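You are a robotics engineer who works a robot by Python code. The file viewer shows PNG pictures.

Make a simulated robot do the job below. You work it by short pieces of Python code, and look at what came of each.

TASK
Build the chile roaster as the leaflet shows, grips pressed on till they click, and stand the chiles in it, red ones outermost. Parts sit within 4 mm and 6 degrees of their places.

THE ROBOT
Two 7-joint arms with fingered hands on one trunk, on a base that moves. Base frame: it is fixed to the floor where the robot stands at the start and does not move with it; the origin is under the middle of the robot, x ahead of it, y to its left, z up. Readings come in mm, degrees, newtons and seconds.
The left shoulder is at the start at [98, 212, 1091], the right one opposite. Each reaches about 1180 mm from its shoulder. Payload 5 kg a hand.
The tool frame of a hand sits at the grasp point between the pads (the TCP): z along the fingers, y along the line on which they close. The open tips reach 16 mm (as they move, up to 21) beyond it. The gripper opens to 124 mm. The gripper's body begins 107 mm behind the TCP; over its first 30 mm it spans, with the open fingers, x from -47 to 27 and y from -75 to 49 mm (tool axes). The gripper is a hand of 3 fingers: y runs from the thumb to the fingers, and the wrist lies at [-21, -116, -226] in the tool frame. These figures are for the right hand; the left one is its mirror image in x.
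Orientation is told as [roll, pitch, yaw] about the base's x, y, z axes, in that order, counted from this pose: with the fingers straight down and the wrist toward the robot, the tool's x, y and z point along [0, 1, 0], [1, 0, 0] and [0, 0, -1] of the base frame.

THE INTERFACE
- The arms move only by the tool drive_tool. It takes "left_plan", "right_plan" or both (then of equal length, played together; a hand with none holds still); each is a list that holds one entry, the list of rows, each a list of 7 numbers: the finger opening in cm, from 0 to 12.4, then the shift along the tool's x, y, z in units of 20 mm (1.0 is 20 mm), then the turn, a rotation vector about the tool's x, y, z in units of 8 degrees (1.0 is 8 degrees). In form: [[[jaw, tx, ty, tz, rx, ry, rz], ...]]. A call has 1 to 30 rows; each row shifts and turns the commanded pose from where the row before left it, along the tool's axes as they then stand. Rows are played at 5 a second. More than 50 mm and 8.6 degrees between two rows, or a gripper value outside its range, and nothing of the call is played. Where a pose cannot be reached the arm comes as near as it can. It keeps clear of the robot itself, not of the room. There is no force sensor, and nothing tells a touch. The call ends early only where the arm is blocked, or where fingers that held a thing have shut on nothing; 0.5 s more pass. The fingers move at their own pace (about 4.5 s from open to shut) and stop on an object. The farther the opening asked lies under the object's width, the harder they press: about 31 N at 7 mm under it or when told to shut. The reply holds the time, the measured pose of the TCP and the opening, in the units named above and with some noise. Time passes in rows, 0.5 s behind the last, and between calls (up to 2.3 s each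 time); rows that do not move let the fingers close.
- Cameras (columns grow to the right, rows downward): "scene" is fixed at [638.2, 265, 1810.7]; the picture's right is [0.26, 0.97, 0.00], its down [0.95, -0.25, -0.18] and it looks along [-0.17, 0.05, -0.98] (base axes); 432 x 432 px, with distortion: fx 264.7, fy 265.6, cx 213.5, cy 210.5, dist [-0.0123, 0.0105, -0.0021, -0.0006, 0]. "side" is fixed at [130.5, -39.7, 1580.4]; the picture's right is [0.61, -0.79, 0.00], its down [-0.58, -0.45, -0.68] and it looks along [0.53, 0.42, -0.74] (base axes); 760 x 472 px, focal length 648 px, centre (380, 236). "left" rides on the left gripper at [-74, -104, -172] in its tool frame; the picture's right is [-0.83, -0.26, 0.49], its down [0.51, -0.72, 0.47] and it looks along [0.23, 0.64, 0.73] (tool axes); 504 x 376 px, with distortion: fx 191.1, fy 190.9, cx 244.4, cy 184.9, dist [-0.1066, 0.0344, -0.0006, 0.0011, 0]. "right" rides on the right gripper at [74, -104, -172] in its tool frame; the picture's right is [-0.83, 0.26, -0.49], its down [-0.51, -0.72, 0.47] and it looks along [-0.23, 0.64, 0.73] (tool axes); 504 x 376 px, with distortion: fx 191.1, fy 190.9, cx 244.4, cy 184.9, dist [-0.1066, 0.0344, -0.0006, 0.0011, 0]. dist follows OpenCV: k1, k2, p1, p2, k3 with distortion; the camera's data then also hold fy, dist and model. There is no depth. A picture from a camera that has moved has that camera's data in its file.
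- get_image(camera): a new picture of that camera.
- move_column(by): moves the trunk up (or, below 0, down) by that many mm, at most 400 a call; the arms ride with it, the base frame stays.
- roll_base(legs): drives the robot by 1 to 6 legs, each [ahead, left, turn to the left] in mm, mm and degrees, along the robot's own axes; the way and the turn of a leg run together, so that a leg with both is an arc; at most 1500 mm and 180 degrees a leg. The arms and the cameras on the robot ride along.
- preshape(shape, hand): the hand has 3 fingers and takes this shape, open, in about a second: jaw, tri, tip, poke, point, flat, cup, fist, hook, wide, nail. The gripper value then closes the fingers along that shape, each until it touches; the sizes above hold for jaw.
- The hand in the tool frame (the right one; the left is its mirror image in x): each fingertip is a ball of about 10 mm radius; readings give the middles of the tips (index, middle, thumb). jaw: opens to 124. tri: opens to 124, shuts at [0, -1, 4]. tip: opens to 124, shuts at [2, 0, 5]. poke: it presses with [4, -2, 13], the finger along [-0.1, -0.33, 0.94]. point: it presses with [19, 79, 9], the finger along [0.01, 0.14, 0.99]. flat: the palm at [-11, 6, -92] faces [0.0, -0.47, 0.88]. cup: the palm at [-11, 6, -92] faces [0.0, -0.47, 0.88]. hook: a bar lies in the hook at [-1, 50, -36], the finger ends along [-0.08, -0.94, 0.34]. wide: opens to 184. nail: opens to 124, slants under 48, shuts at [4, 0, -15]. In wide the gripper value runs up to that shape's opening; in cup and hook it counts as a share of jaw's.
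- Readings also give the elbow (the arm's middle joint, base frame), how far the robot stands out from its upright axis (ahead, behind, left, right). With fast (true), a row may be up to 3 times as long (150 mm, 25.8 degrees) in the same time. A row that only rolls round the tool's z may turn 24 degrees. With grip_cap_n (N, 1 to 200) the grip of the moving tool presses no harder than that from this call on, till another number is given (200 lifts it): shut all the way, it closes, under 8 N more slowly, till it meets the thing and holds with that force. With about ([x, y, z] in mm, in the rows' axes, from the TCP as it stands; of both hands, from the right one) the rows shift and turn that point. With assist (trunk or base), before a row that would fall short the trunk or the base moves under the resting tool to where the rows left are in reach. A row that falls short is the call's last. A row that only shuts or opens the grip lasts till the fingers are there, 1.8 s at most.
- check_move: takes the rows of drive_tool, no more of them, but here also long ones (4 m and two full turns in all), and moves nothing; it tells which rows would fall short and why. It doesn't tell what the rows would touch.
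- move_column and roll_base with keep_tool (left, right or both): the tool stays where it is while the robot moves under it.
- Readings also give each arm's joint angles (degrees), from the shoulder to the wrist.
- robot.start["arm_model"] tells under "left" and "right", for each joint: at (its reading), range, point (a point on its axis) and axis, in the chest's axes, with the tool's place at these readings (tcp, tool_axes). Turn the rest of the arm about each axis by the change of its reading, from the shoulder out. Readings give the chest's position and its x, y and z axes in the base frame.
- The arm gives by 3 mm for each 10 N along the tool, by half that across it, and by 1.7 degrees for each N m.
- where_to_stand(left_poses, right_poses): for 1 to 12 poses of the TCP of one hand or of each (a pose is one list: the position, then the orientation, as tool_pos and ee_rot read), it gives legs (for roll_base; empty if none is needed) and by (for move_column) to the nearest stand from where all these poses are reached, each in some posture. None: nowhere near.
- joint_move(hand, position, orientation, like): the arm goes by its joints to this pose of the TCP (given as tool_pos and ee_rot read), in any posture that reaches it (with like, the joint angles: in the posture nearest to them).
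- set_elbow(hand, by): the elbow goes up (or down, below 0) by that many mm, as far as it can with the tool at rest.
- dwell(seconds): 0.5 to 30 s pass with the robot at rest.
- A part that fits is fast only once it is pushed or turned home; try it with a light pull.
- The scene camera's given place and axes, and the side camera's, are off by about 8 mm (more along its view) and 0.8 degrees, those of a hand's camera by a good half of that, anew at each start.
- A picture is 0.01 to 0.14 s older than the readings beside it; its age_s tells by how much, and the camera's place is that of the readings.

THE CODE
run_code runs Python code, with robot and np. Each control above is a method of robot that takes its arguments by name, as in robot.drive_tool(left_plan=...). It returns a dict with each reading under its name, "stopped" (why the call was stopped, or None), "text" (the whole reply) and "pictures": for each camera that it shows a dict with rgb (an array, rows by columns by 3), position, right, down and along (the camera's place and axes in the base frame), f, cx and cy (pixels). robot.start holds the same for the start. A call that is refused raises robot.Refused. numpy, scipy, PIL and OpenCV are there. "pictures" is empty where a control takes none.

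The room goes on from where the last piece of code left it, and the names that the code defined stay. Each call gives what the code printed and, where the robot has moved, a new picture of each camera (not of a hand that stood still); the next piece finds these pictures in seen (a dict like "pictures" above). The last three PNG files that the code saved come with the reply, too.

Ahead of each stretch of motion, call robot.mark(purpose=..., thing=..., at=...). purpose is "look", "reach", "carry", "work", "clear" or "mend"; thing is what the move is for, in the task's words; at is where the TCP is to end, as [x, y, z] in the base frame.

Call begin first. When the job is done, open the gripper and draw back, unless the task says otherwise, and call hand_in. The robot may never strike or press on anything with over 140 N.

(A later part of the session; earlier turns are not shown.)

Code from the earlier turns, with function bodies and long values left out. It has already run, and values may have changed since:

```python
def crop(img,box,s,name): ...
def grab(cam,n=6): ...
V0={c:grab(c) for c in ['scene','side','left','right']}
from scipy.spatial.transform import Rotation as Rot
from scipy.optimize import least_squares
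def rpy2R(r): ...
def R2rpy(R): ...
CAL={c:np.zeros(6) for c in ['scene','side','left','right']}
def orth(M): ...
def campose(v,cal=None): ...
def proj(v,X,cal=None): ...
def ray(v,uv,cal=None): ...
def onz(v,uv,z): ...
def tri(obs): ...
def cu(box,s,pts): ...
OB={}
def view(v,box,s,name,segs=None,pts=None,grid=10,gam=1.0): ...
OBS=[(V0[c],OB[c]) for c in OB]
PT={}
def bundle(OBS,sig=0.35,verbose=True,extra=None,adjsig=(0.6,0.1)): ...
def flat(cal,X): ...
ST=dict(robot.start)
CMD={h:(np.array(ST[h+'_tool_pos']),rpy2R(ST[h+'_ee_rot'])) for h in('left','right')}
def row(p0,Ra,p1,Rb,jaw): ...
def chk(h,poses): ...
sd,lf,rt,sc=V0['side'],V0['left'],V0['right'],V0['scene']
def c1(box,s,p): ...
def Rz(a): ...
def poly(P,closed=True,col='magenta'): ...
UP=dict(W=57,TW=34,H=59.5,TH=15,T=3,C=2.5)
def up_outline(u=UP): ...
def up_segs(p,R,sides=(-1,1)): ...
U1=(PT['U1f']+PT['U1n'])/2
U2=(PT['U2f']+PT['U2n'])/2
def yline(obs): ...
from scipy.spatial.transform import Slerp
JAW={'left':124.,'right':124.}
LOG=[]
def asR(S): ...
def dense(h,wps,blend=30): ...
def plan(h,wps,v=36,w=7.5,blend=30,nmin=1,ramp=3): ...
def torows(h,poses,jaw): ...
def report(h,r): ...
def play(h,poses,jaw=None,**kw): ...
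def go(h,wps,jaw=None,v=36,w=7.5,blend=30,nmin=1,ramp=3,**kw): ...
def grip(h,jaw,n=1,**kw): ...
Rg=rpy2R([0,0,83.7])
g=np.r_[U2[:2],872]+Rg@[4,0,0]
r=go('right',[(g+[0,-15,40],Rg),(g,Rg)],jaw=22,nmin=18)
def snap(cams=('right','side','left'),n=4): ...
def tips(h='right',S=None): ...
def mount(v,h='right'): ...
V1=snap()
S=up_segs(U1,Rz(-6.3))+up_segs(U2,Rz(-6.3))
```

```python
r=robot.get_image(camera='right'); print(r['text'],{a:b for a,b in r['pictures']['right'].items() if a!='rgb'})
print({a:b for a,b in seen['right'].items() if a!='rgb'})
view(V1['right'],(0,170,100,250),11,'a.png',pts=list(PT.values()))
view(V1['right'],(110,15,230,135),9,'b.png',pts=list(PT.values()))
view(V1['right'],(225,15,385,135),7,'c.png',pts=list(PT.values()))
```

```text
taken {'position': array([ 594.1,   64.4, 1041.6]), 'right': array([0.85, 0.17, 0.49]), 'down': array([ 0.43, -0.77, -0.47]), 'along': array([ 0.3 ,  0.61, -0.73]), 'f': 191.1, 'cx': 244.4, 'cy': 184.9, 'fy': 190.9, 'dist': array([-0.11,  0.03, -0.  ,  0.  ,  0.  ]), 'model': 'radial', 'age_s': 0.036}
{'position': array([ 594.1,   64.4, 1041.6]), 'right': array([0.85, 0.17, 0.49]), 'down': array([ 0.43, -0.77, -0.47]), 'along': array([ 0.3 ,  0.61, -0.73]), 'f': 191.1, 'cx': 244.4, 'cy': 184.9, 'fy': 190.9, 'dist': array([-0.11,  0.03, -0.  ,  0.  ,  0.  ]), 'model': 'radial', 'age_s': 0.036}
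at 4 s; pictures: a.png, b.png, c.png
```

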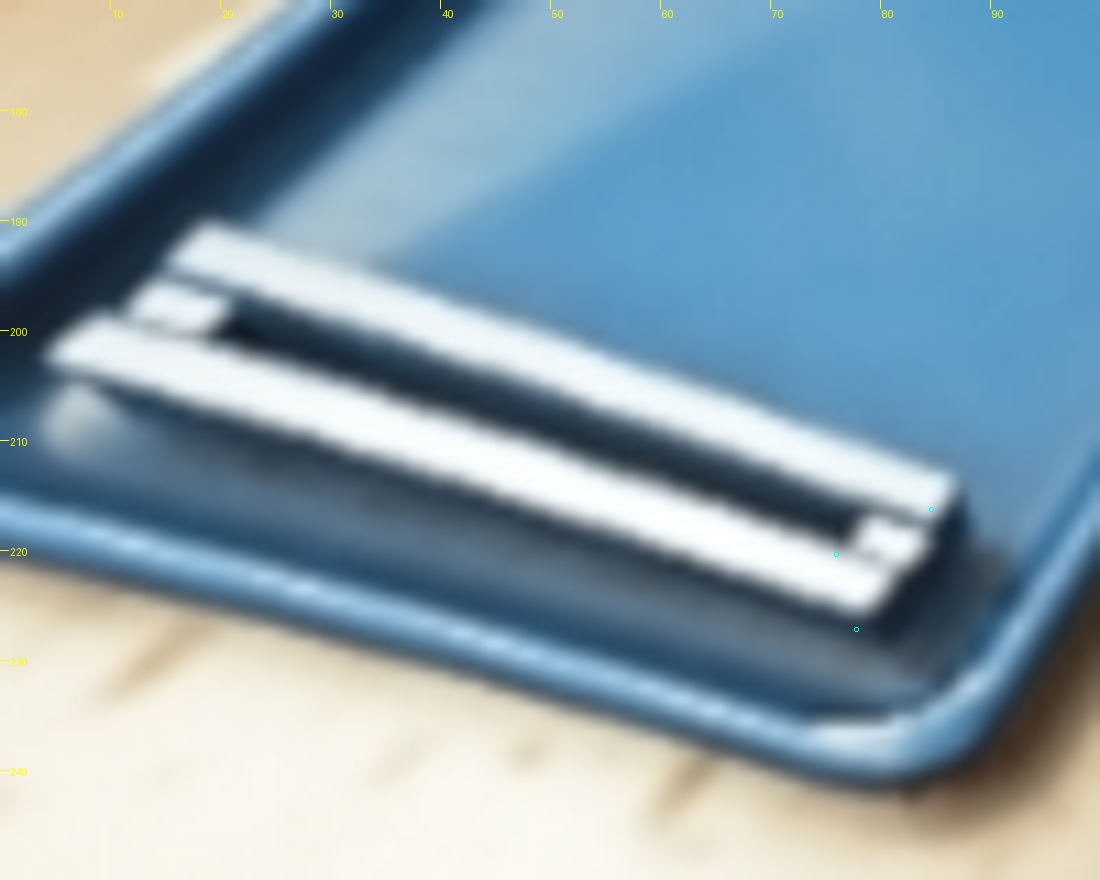

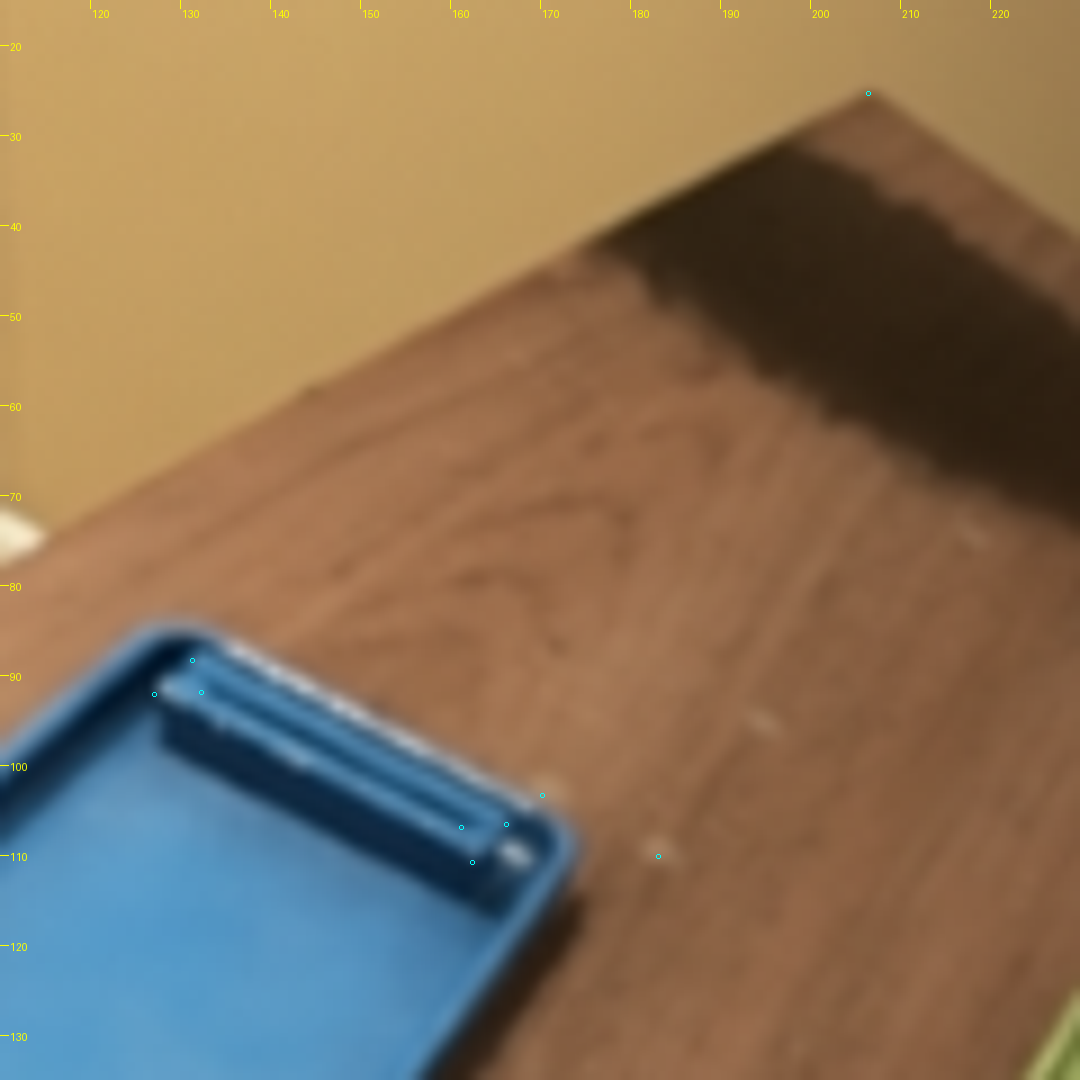

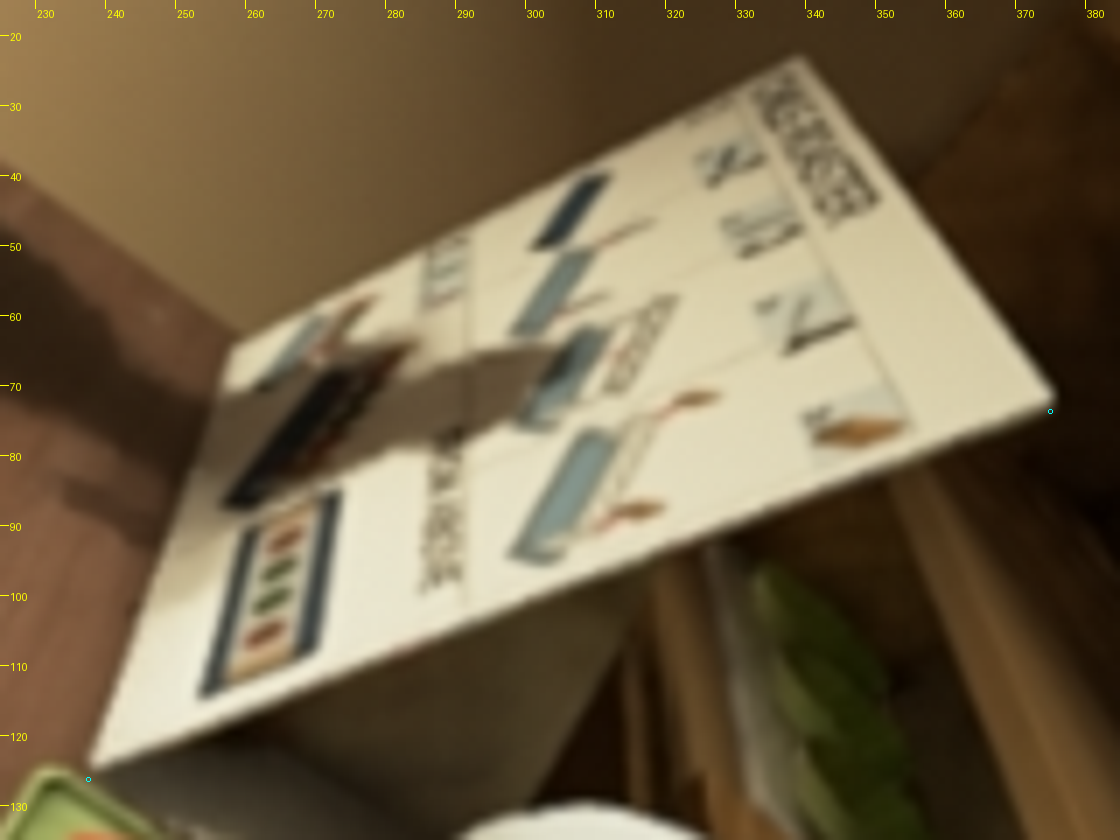

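```python
o=cu((140,170),6.5,dict(G1nl=(245,485),G1fl=(480,557),G1fr=(465,640),G1nr=(214,567),G2nl=(694,648),G2fl=(753,678),G2fr=(683,920),G2nr=(613,887),D=(760,888),SRn=(815,840),SRf=(935,891),H4=(900,682),U1n=(537,183),U2n=(462,355),K1=(403,303),K2=(331,463)))
o.update(cu((0,170),11,dict(PRfl=(962,478),PRfr=(870,617),PRf=(857,531),PRn=(224,320),PRnl=(210,219),PRnr=(42,355))))
o.update(cu((110,15),9,dict(Tnl=(873,88),T1=(660,850),PLnr=(157,688),PLfr=(475,855))))
o.update(cu((225,15),7,dict(Lbr=(90,769),Ltr=(1055,397))))
OB['side'].update(cu((410,395),12,dict(PRn=(292,722),PRnl=(205,716))))
OBS.append((V1['right'],o))
s=bundle(OBS,extra=flat)
print(CAL,[v.get('adj') for v,o in OBS])
for k,v in PT.items(): print(k,v,end='; ')
U1=(PT['U1f']+PT['U1n'])/2; U2=(PT['U2f']+PT['U2n'])/2; print(U1,U2)
# finger features
R=rpy2R(ST['right_ee_rot']); p=np.array(ST['right_tool_pos'])
for nm,ob in dict(pip=[(V1['side'],c1((455,200),7,(205,397))),(V1['left'],c1((400,30),9,(472,580)))],dip=[(V1['side'],c1((455,200),7,(236,515))),(V1['left'],c1((400,30),9,(452,676)))],
  tipI=[(V1['side'],c1((455,200),7,(303,562))),(V1['right'],c1((140,170),6.5,(669,241)))]).items():
    X,e=tri(ob); print(nm,R.T@(X-p),e)
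```

```text
side rms 0.23 {'PRfl': [-1.0, -0.7]}
scene rms 0.25 {}
right rms 0.19 {}
left rms 0.21 {}
right rms 0.23 {}
{'scene': array([-0.17, -0.88, -1.64, -0.6 , -0.64,  0.06]), 'side': array([-0.03,  1.47,  7.11, -0.34, -0.45,  0.04]), 'left': array([-0.28,  1.38, -1.54, -0.3 , -0.14,  0.1 ]), 'right': array([-0.33, -0.17, -1.75, -0.38,  0.05,  0.19])} [None, None, array([ 0.05,  0.04, -0.04, -0.02,  0.  , -0.03]), array([-0.06,  0.03,  0.01,  0.03,  0.02,  0.01]), array([ 0.01, -0.08,  0.07, -0.02,  0.02, -0.  ])]
A [793.41 358.86 777.03]; B [849.04 352.33 777.08]; C [818.11  85.45 776.87]; D [761.69  90.7  776.95]; G1bnl [625.01 137.47 759.29]; G1fl [678.48 138.77 781.7 ]; G1fr [679.22 121.85 781.68]; G1nl [625.59 137.19 781.41]; G1nr [625.96 120.56 781.62]; G2bnl [733.27 136.07 759.28]; G2fl [749.96 132.87 781.78]; G2fr [740.62  80.68 781.88]; G2nl [733.34 135.79 781.59]; G2nr [723.61  83.87 781.67]; H1 [813.97 299.55 777.06]; H2 [807.97 247.71 776.97]; H3 [802.32 195.9  776.96]; H4 [796.09 144.28 776.82]; K1 [648.98 197.61 761.61]; K2 [645.08 154.48 759.51]; Lb [851.54 464.64 756.72]; Lbr [659.21 463.85 759.02]; Ltr [ 810.43  464.3  1018.48]; PLf [499.85 372.17 774.7 ]; PLfl [506.47 380.26 774.24]; PLfr [506.02 364.29 774.11]; PLn [442.19 371.68 773.94]; PLnl [436.43 378.43 774.34]; PLnr [436.59 363.47 774.33]; PRf [504.67 127.36 772.8 ]; PRfl [510.26 135.42 774.18]; PRfr [510.98 120.15 774.17]; SLf [837.56 341.33 777.09]; SLn [802.73 345.39 777.12]; SRf [810.16  98.61 777.05]; SRn [774.16 102.63 777.22]; T1 [532.1  420.06 754.2 ]; T2 [502.11 419.64 754.27]; T3 [607.92 375.03 754.24]; Tnl [415.66 942.72 754.16]; U1f [713.32 202.89 818.29]; U1n [656.47 208.56 819.04]; U2f [708.35 158.73 819.2 ]; U2n [651.99 165.07 818.19]; PRn [446.35 127.09 771.8 ]; PRnl [440.23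 134.76 774.39]; [684.9  205.73 818.66] [680.17 161.9  818.69]
pip [ 22.06  41.23 -35.92] [-0.22  0.33 -0.22 -0.46]
dip [18.28 31.95 -4.19] [-0.28  0.39 -0.27 -0.59]
tipI [ 7.24 20.87 11.17] [ 0.03  0.44  0.34 -0.18]
at 4 s; pictures: none, as the robot has not moved
```

```python
def meas(h='right'): return np.array(ST[h+'_tool_pos']),rpy2R(ST[h+'_ee_rot'])
def comp(p,R,h='right'):
    pm,Rm=meas(h); return np.array(p)-(pm-CMD[h][0]), (Rm@CMD[h][1].T).T@asR(R)
g=np.r_[U2[:2],830]+Rg@[4,0,0]
robot.mark(purpose='reach',thing='upright of the chile roaster',at=g.tolist())
go('right',[comp(g,Rg)],jaw=13,v=10)
print(ST['right_fingertips'])
V2=snap()
S=up_segs(U1,Rz(-6.3))+up_segs(U2,Rz(-6.3))
view(V2['right'],(185,170,305,290),9,'a.png',S,pts=list(PT.values())+list(tips()))
view(V2['side'],(455,240,555,350),9,'b.png',pts=tips())
view(V2['left'],(400,60,504,155),9,'c.png',pts=tips())
print(mount(V2['right'])[0])
```

```text
t 5.9 stopped None pos [674.8 163.3 832.4] rot [0.0, -0.2, 83.8] open 12.0 | err [-0.78  1.48  1.3 ] [ 0.4  -0.04  0.3 ]
[[7.5, 16.8, 4.9], [-16.2, 16.5, 4.9], [0.0, -17.5, 4.3]]
[  72.71 -105.08 -170.17]
at 6 s; pictures: scene, right, side, a.png, b.png, c.png
```

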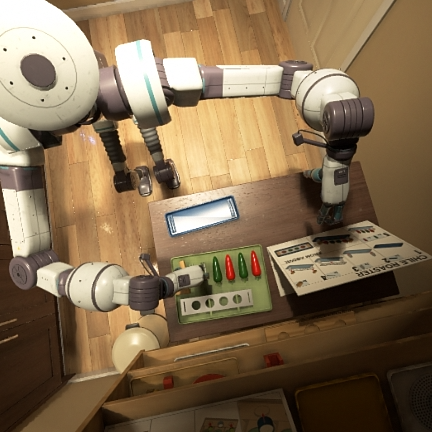

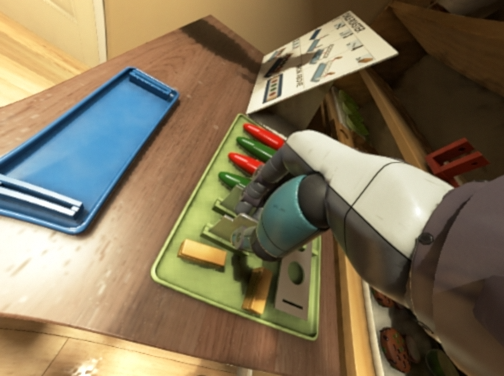

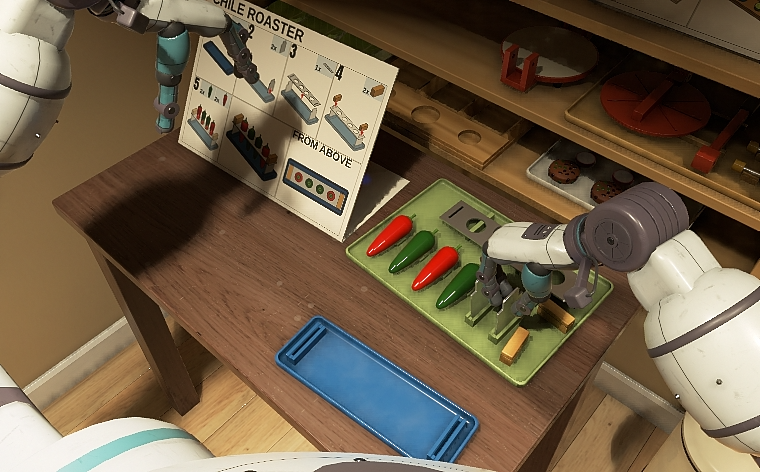

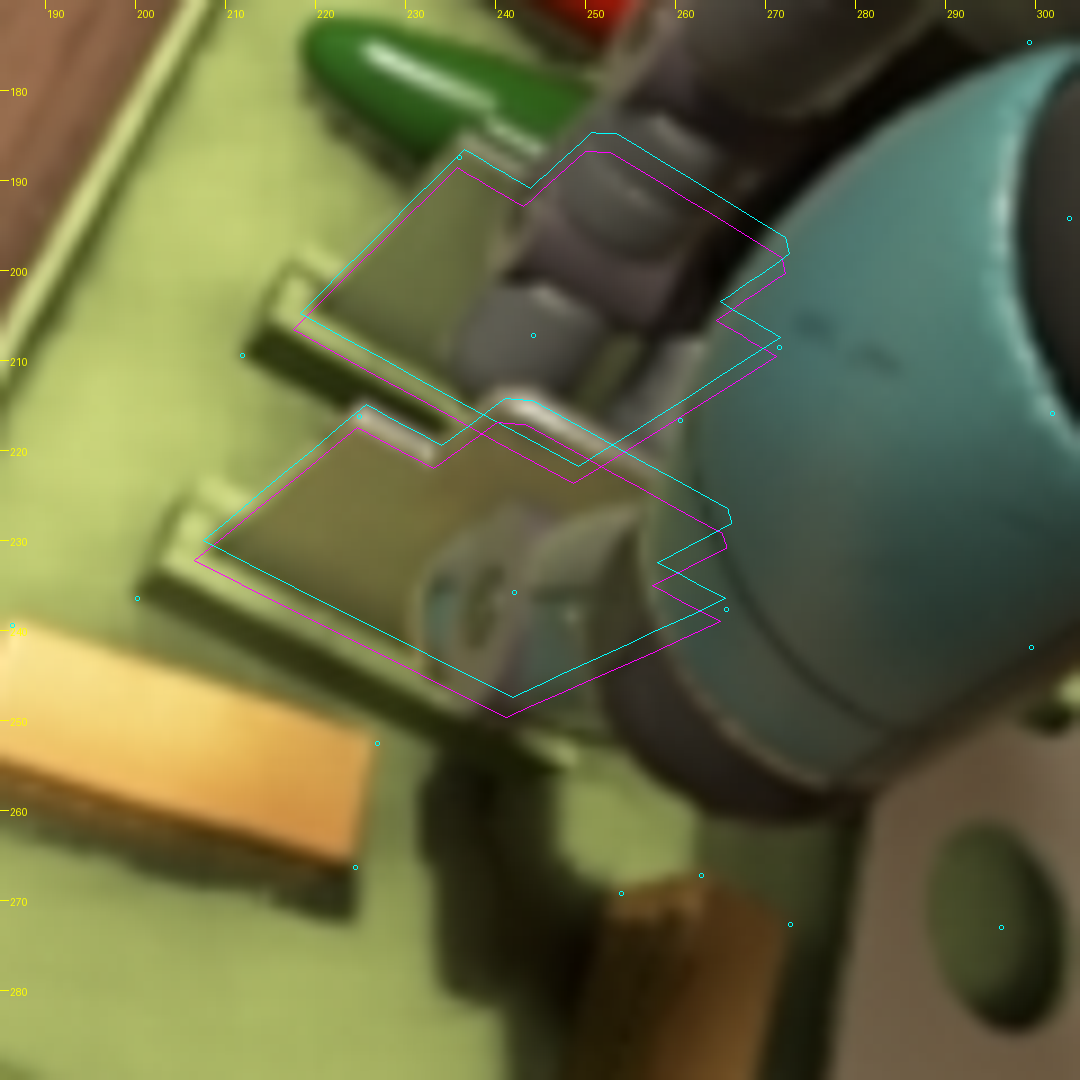

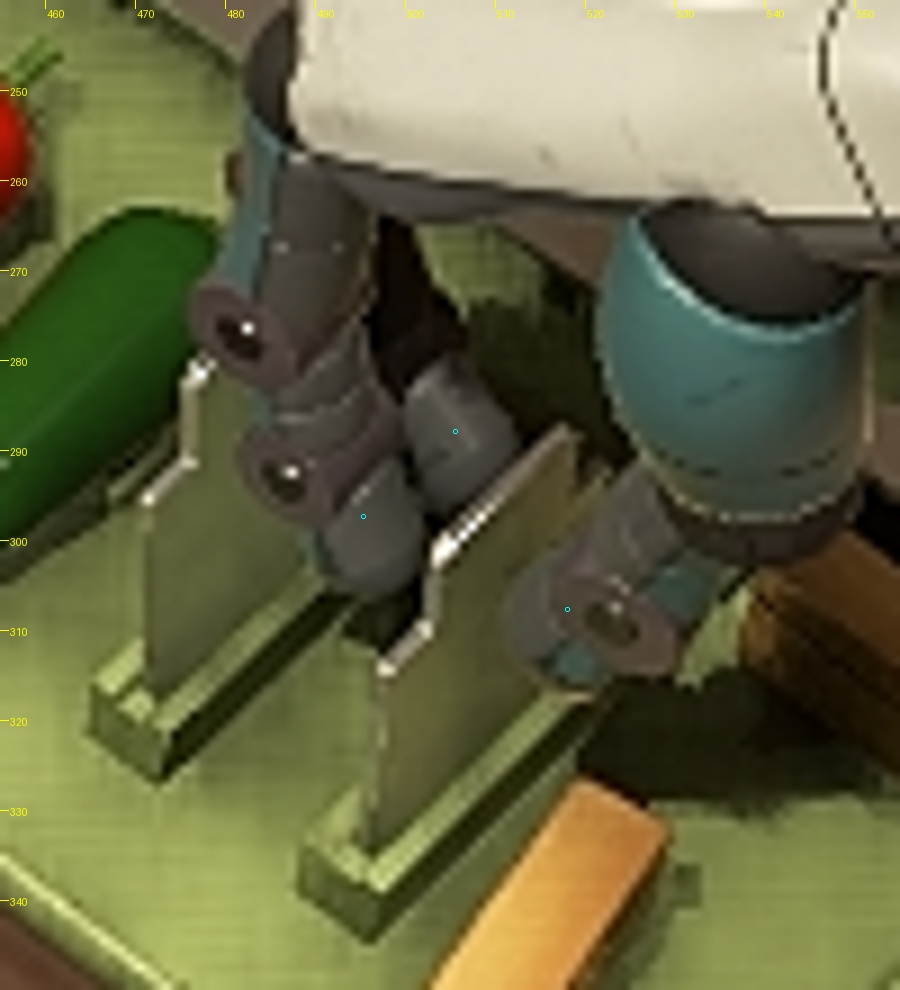

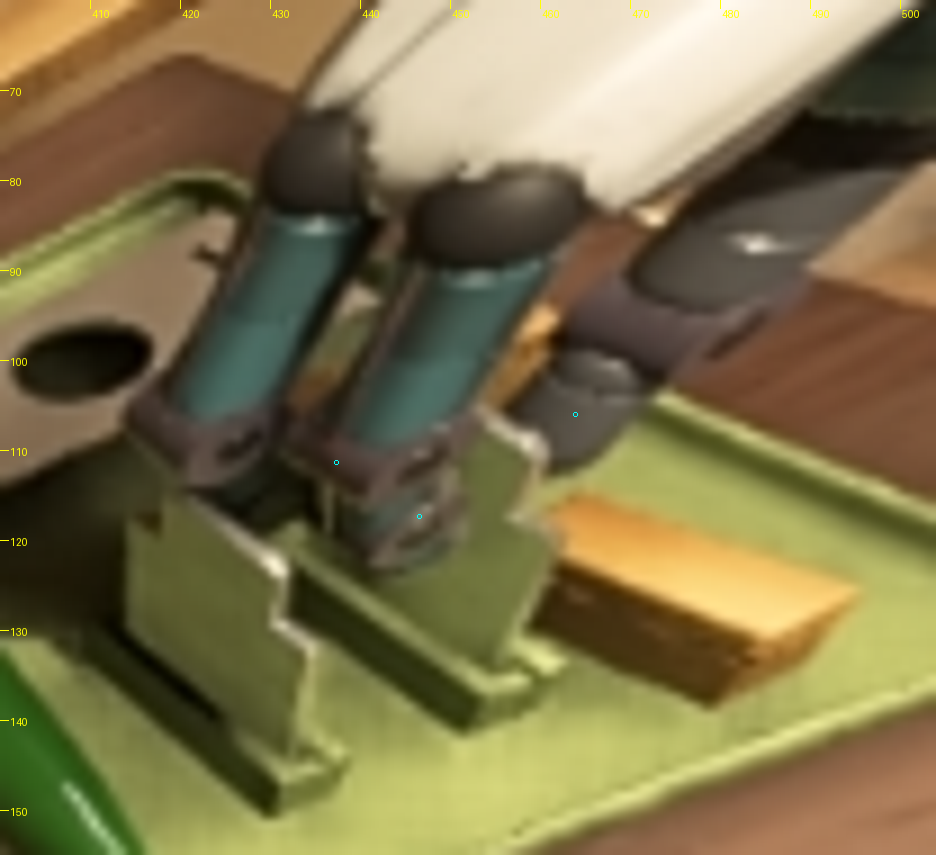

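```python
MT=np.array([73.7,-104.6,-170.8]); MR=orth(np.mean([mount(v['right'])[1].T for v in (V0,V1,V2)],0))
def tcp(v):
    R=orth(np.c_[v['right'],v['down'],v['along']])@MR.T
    return v['position']-R@MT,R
grip('right',0,2)
print(ST['right_fingertips'])
V3=snap()
robot.mark(purpose='carry',thing='upright to the right slot of the pan',at=[471.5,127,830])
go('right',[(CMD['right'][0]+[0,-0.5,32],None)],v=12)
print(ST['right_fingertips'])
V4=snap()
for V in (V2,V3,V4): p,R=tcp(V['right']); print(p,R2rpy(R),mount(V['right'])[0])
p2,R2=tcp(V2['right']); p4,R4=tcp(V4['right'])
oh=(R2.T@(U2-p2),R2.T@Rz(-6.3))
S=up_segs(p4+R4@oh[0],R4@oh[1])
view(V4['right'],(185,170,305,290),9,'a.png',S)
view(V4['side'],(455,240,555,350),9,'b.png',S)
view(V4['left'],(400,60,504,155),9,'c.png',S)
```

```text
t 7.2 stopped None pos [676.5 163.9 832.7] rot [0.0, -0.1, 83.8] open 0.0 | err [0.92 2.08 1.6 ] [ 0.3  -0.03  0.3 ]
[[9.9, 8.0, 3.7], [-14.6, 8.9, 3.8], [0.9, -8.0, 2.8]]
t 8.7 stopped None pos [675.9 162.2 864.1] rot [0.0, -0.1, 83.8] open 0.0 | err [0.32 0.88 1.  ] [ 0.3  -0.03  0.3 ]
[[9.9, 8.0, 3.7], [-14.6, 8.9, 3.8], [0.9, -8.0, 2.8]]
[675.94 162.79 831.91] [-0.06 -0.24 83.78] [  72.71 -105.08 -170.17]
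[676.11 162.95 831.36] [-0.04 -0.17 83.76] [  74.18 -105.74 -169.28]
[675.56 163.1  864.56] [-0.04 -0.11 83.84] [  74.19 -103.82 -171.18]
at 9 s; pictures: scene, right, side, a.png, b.png, c.png
```

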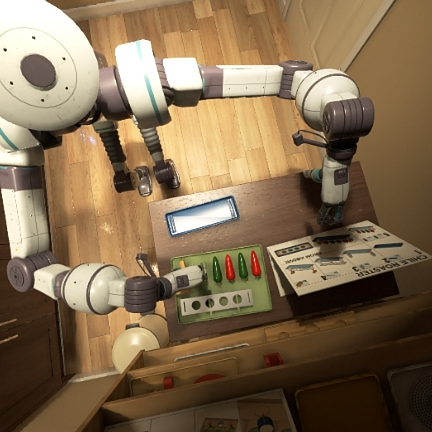

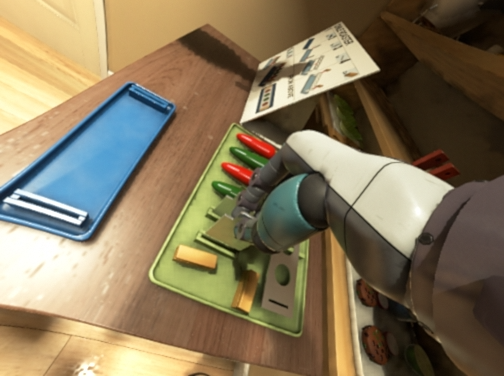

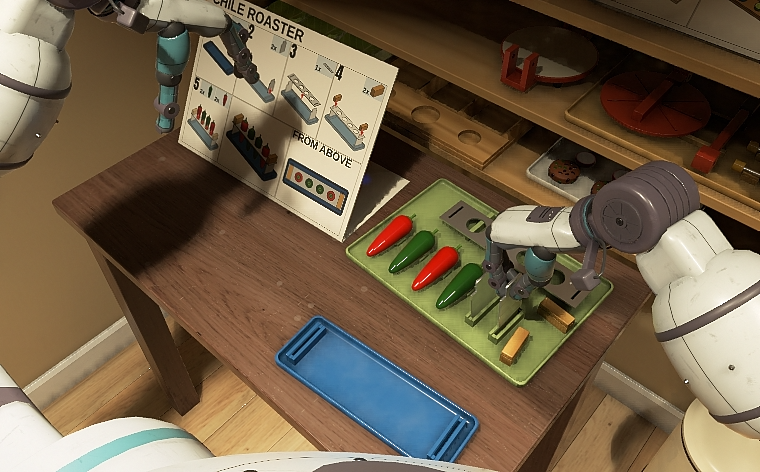

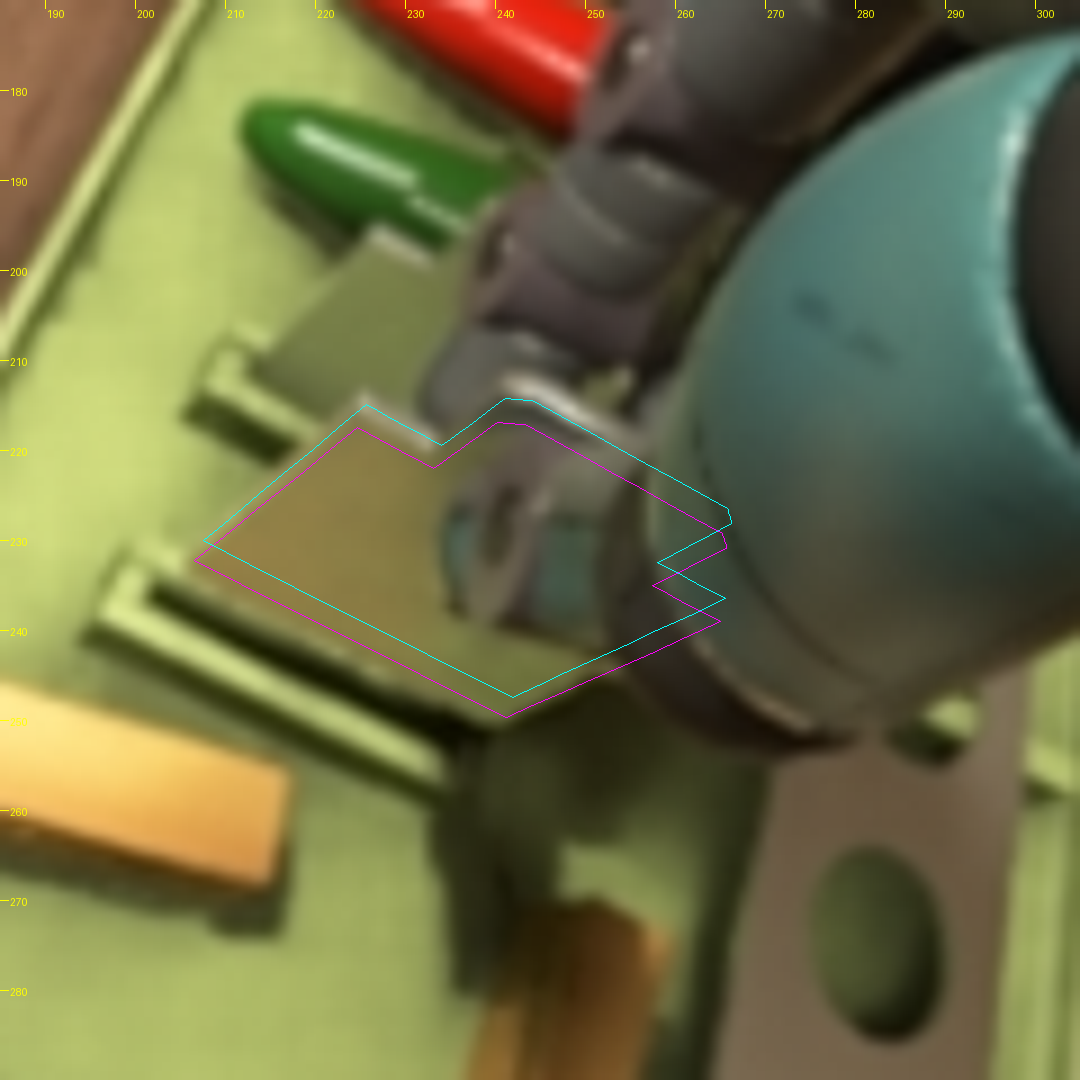

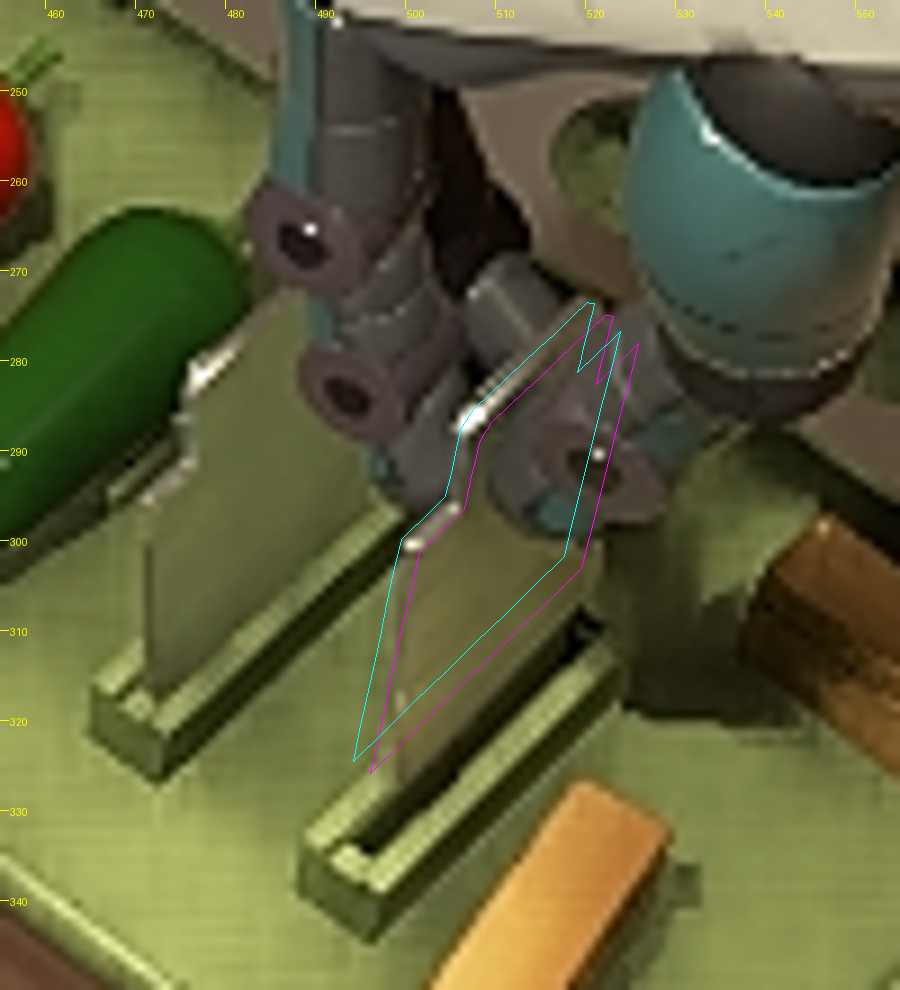

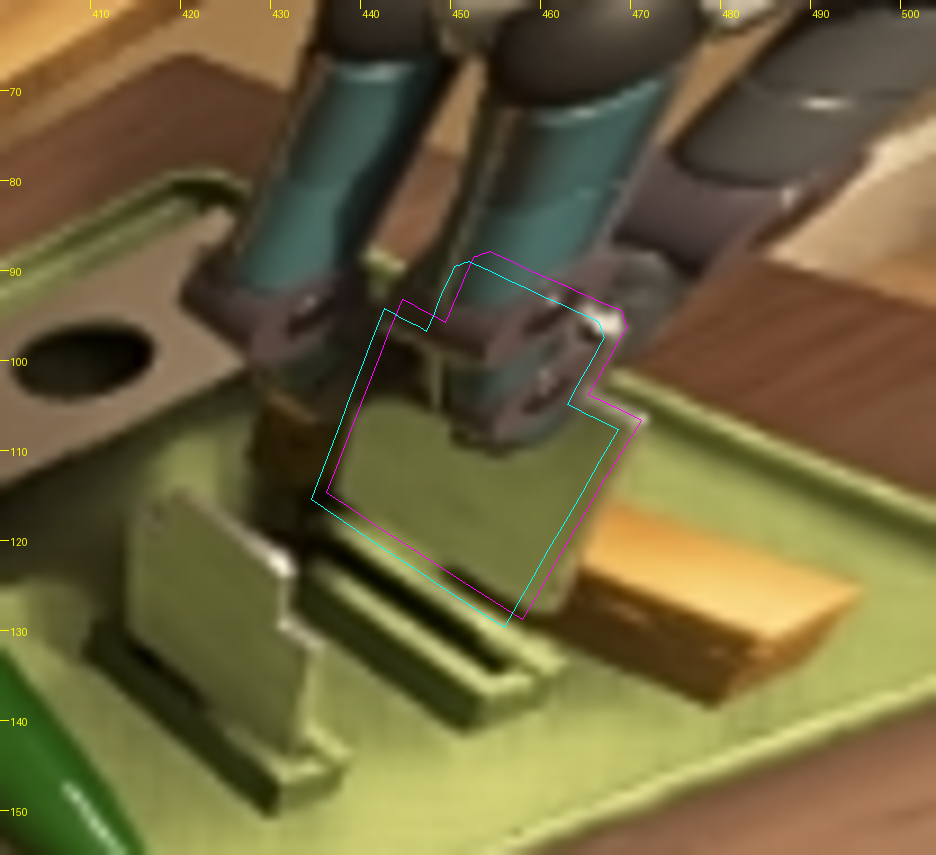

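```python
def upk(u=UP):
    w,t,H,h,c,T=u['W']/2,u['TW']/2,u['H'],u['TH'],u['C'],u['T']/2
    return dict(sn=[-w,0,0],sf=[w,0,0],tn=[-t+c*.7,0,h-.3],tf=[t-c*.7,0,h-.3],inn=[-t,0,0],bnR=[-w,-T,-H],bfR=[w,-T,-H],bnL=[-w,T,-H],bfL=[w,T,-H])
def fitpose(K,obs,p,R,verbose=True):
    def f(x):
        Rr=Rot.from_rotvec(np.radians(x[3:])).as_matrix()@R
        return np.concatenate([(proj(v,np.array([K[k] for k in o])@Rr.T+p+x[:3])-np.array(list(o.values()))).ravel() for v,o in obs]+[x*0.01])
    s=least_squares(f,np.zeros(6)); 
    if verbose: print('res',s.fun[:-6])
    return p+s.x[:3],Rot.from_rotvec(np.radians(s.x[3:])).as_matrix()@R
def eul(R): return Rot.from_matrix(R).as_euler('xyz',degrees=True)
ob=[(V4['right'],cu((185,170),9,dict(sn=(364,405),tn=(514,382),bnR=(183,568),bfR=(503,725)))),(V4['side'],cu((455,240),9,dict(sn=(411,547),tn=(472,416),bnR=(402,787),bfR=(600,598)))),(V4['left'],cu((400,60),9,dict(sn=(635,422),tn=(612,322),bnR=(560,607))))]
for k in ['sn','tn','bnR','bfR']: print(k,*tri([(v,o[k]) for v,o in ob if k in o]))
pu,Ru=fitpose(upk(),ob,p4+R4@oh[0],R4@oh[1]); print(pu,eul(Ru))
```

```text
sn [651.01 165.48 852.7 ] [-0.23  0.4  -0.36 -0.5   0.08 -0.01]
tn [662.81 165.75 871.99] [ 0.46  0.57 -0.93 -0.02  0.35  0.05]
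bnR [649.38 158.88 795.54] [-0.12  0.96 -1.22 -0.36  0.04 -0.54]
bfR [706.   153.89 791.84] [-1.02  1.07 -0.65 -1.4 ]
res [-0.68  0.02  1.04  0.75 -0.5   1.2  -0.72  1.07 -0.62 -0.32 -0.67 -0.37 -1.44  0.24 -0.29 -1.78  0.62 -0.    0.02 -0.15 -0.35  0.05]
[678.38 162.68 852.95] [-4.63  0.24 -5.73]
at 9 s; pictures: none, as the robot has not moved
```

```python
BIAS=[np.zeros(3),np.eye(3)]
def sync(V):
    p,R=tcp(V['right']); BIAS[0]=p-CMD['right'][0]; BIAS[1]=R@CMD['right'][1].T
    return p,R
def W(p,R): return np.array(p,float)-BIAS[0],BIAS[1].T@asR(R)
def inhand(V,po,Ro):
    p,R=tcp(V['right']); return R.T@(po-p),R.T@Ro
def forobj(oh,po,Ro):
    R=Ro@oh[1].T; return np.array(po,float)-R@oh[0],R
def objat(V,oh):
    p,R=tcp(V['right']); return p+R@oh[0],R@oh[1]
sync(V4); oh=inhand(V4,pu,Ru)
SR=np.array([475.5,127.5,774.2]); SLf=np.array([471.4,371.6,774.2]); PY=0.9
t=forobj(oh,SR+[0,0,68],Rz(PY)); print(t[0],R2rpy(t[1]))
robot.mark(purpose='carry',thing='upright to the right slot of the pan',at=(t[0]-[0,0,22]).tolist())
c=CMD['right']
go('right',[(c[0]+[-15,0,28],None),W(t[0]+[10,0,40],t[1]),W(*t)],v=28)
V5=snap(); sync(V5); print(BIAS[0],eul(BIAS[1]))
def box_top(c,R,l,w,col): return poly(np.array([[-l/2,-w/2,0],[l/2,-w/2,0],[l/2,w/2,0],[-l/2,w/2,0]])@R.T+c,col=col)
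def slot_segs(c): return box_top(c,Rz(PY),58,5,'yellow')+box_top(c,Rz(PY),70,15.2,'red')
S=up_segs(*objat(V5,oh))+slot_segs(SR)+slot_segs(SLf)
view(V5['right'],(180,190,280,280),11,'a.png',S)
view(V5['side'],(415,370,505,472),10,'b.png',S)
```

```text
[472.62 126.66 853.77] [-0.25 -4.74 90.47]
t 11.6 stopped None pos [471.7 126.1 851.9] rot [-0.1, -4.6, 90.3] open 0.0 | err [-0.94  1.22 -0.41] [0.16 0.07 0.18]
[-1.11  0.1   0.86] [0.2  0.2  0.22]
at 12 s; pictures: scene, right, side, a.png, b.png
```

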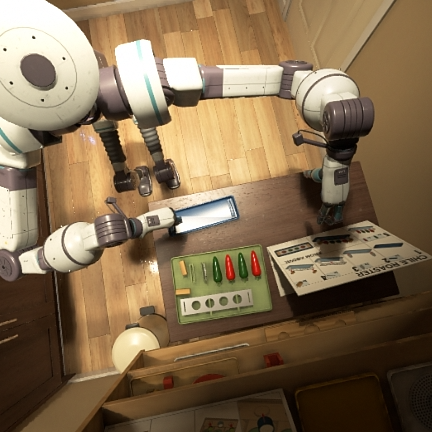

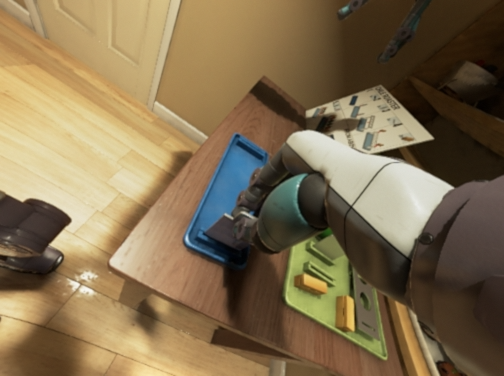

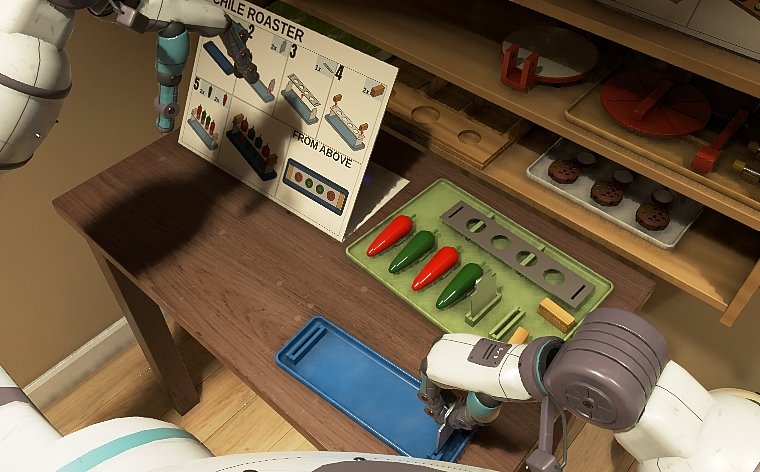

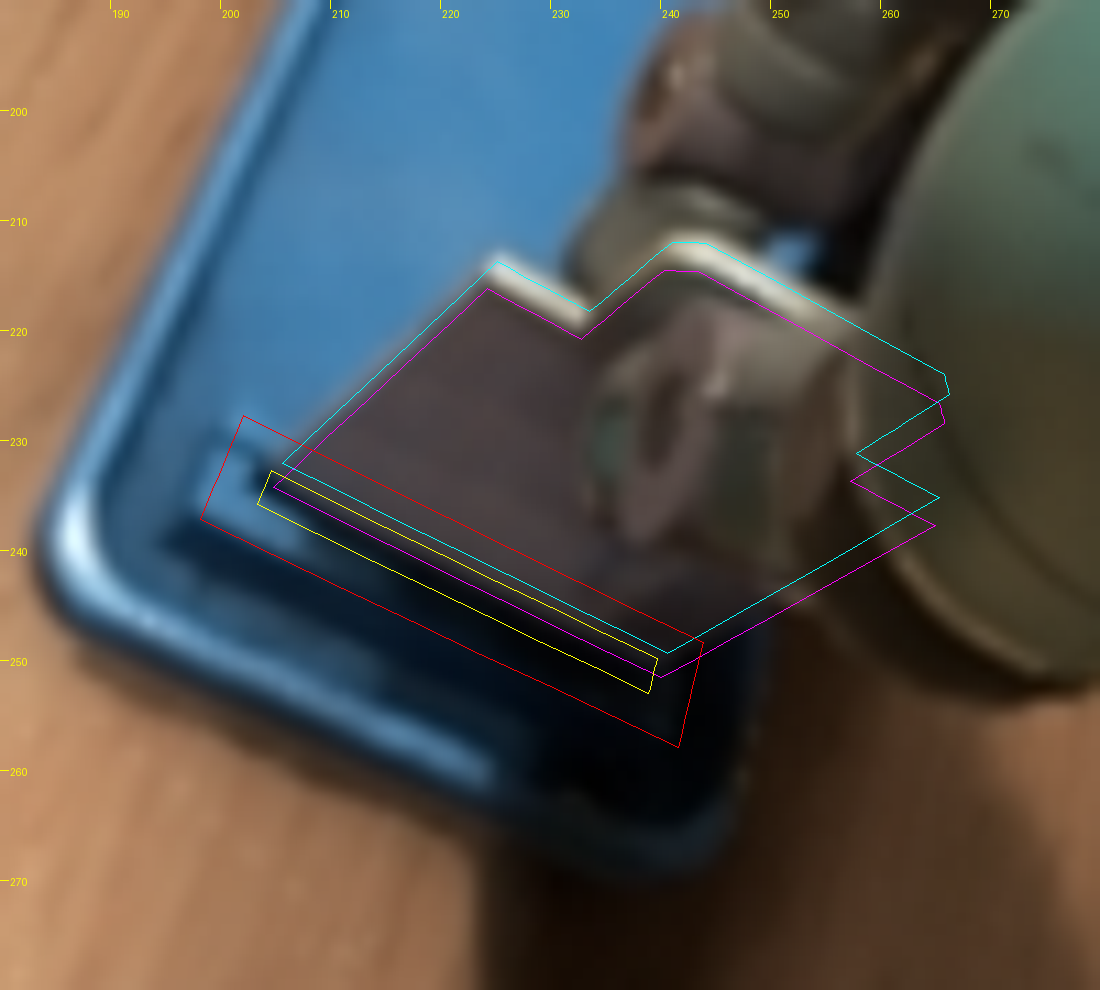

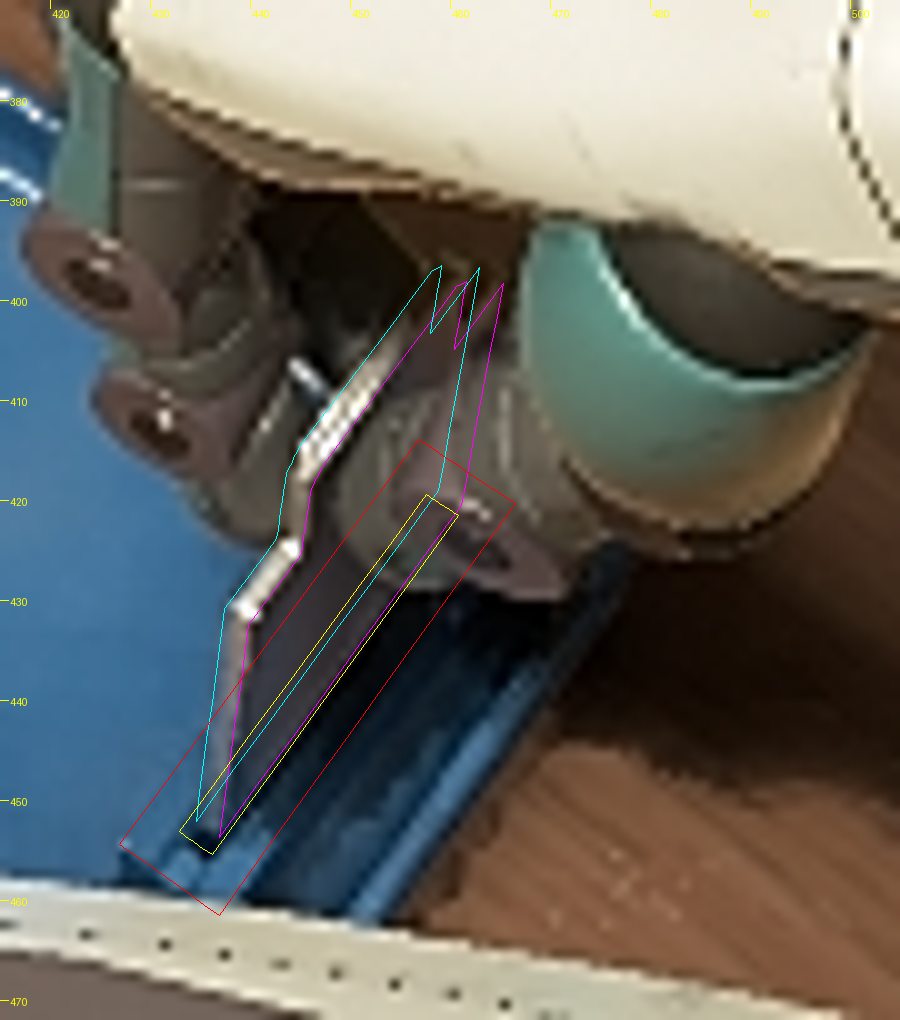

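```python
V5=snap(n=12)
view(V5['right'],(190,205,260,270),16,'a.png',gam=0.5)
view(V5['side'],(420,395,475,465),16,'b.png',gam=0.5)
view(V5['right'],(275,225,395,365),8,'c.png',pts=list(PT.values()))
```

```text
at 12 s; pictures: a.png, b.png, c.png
```

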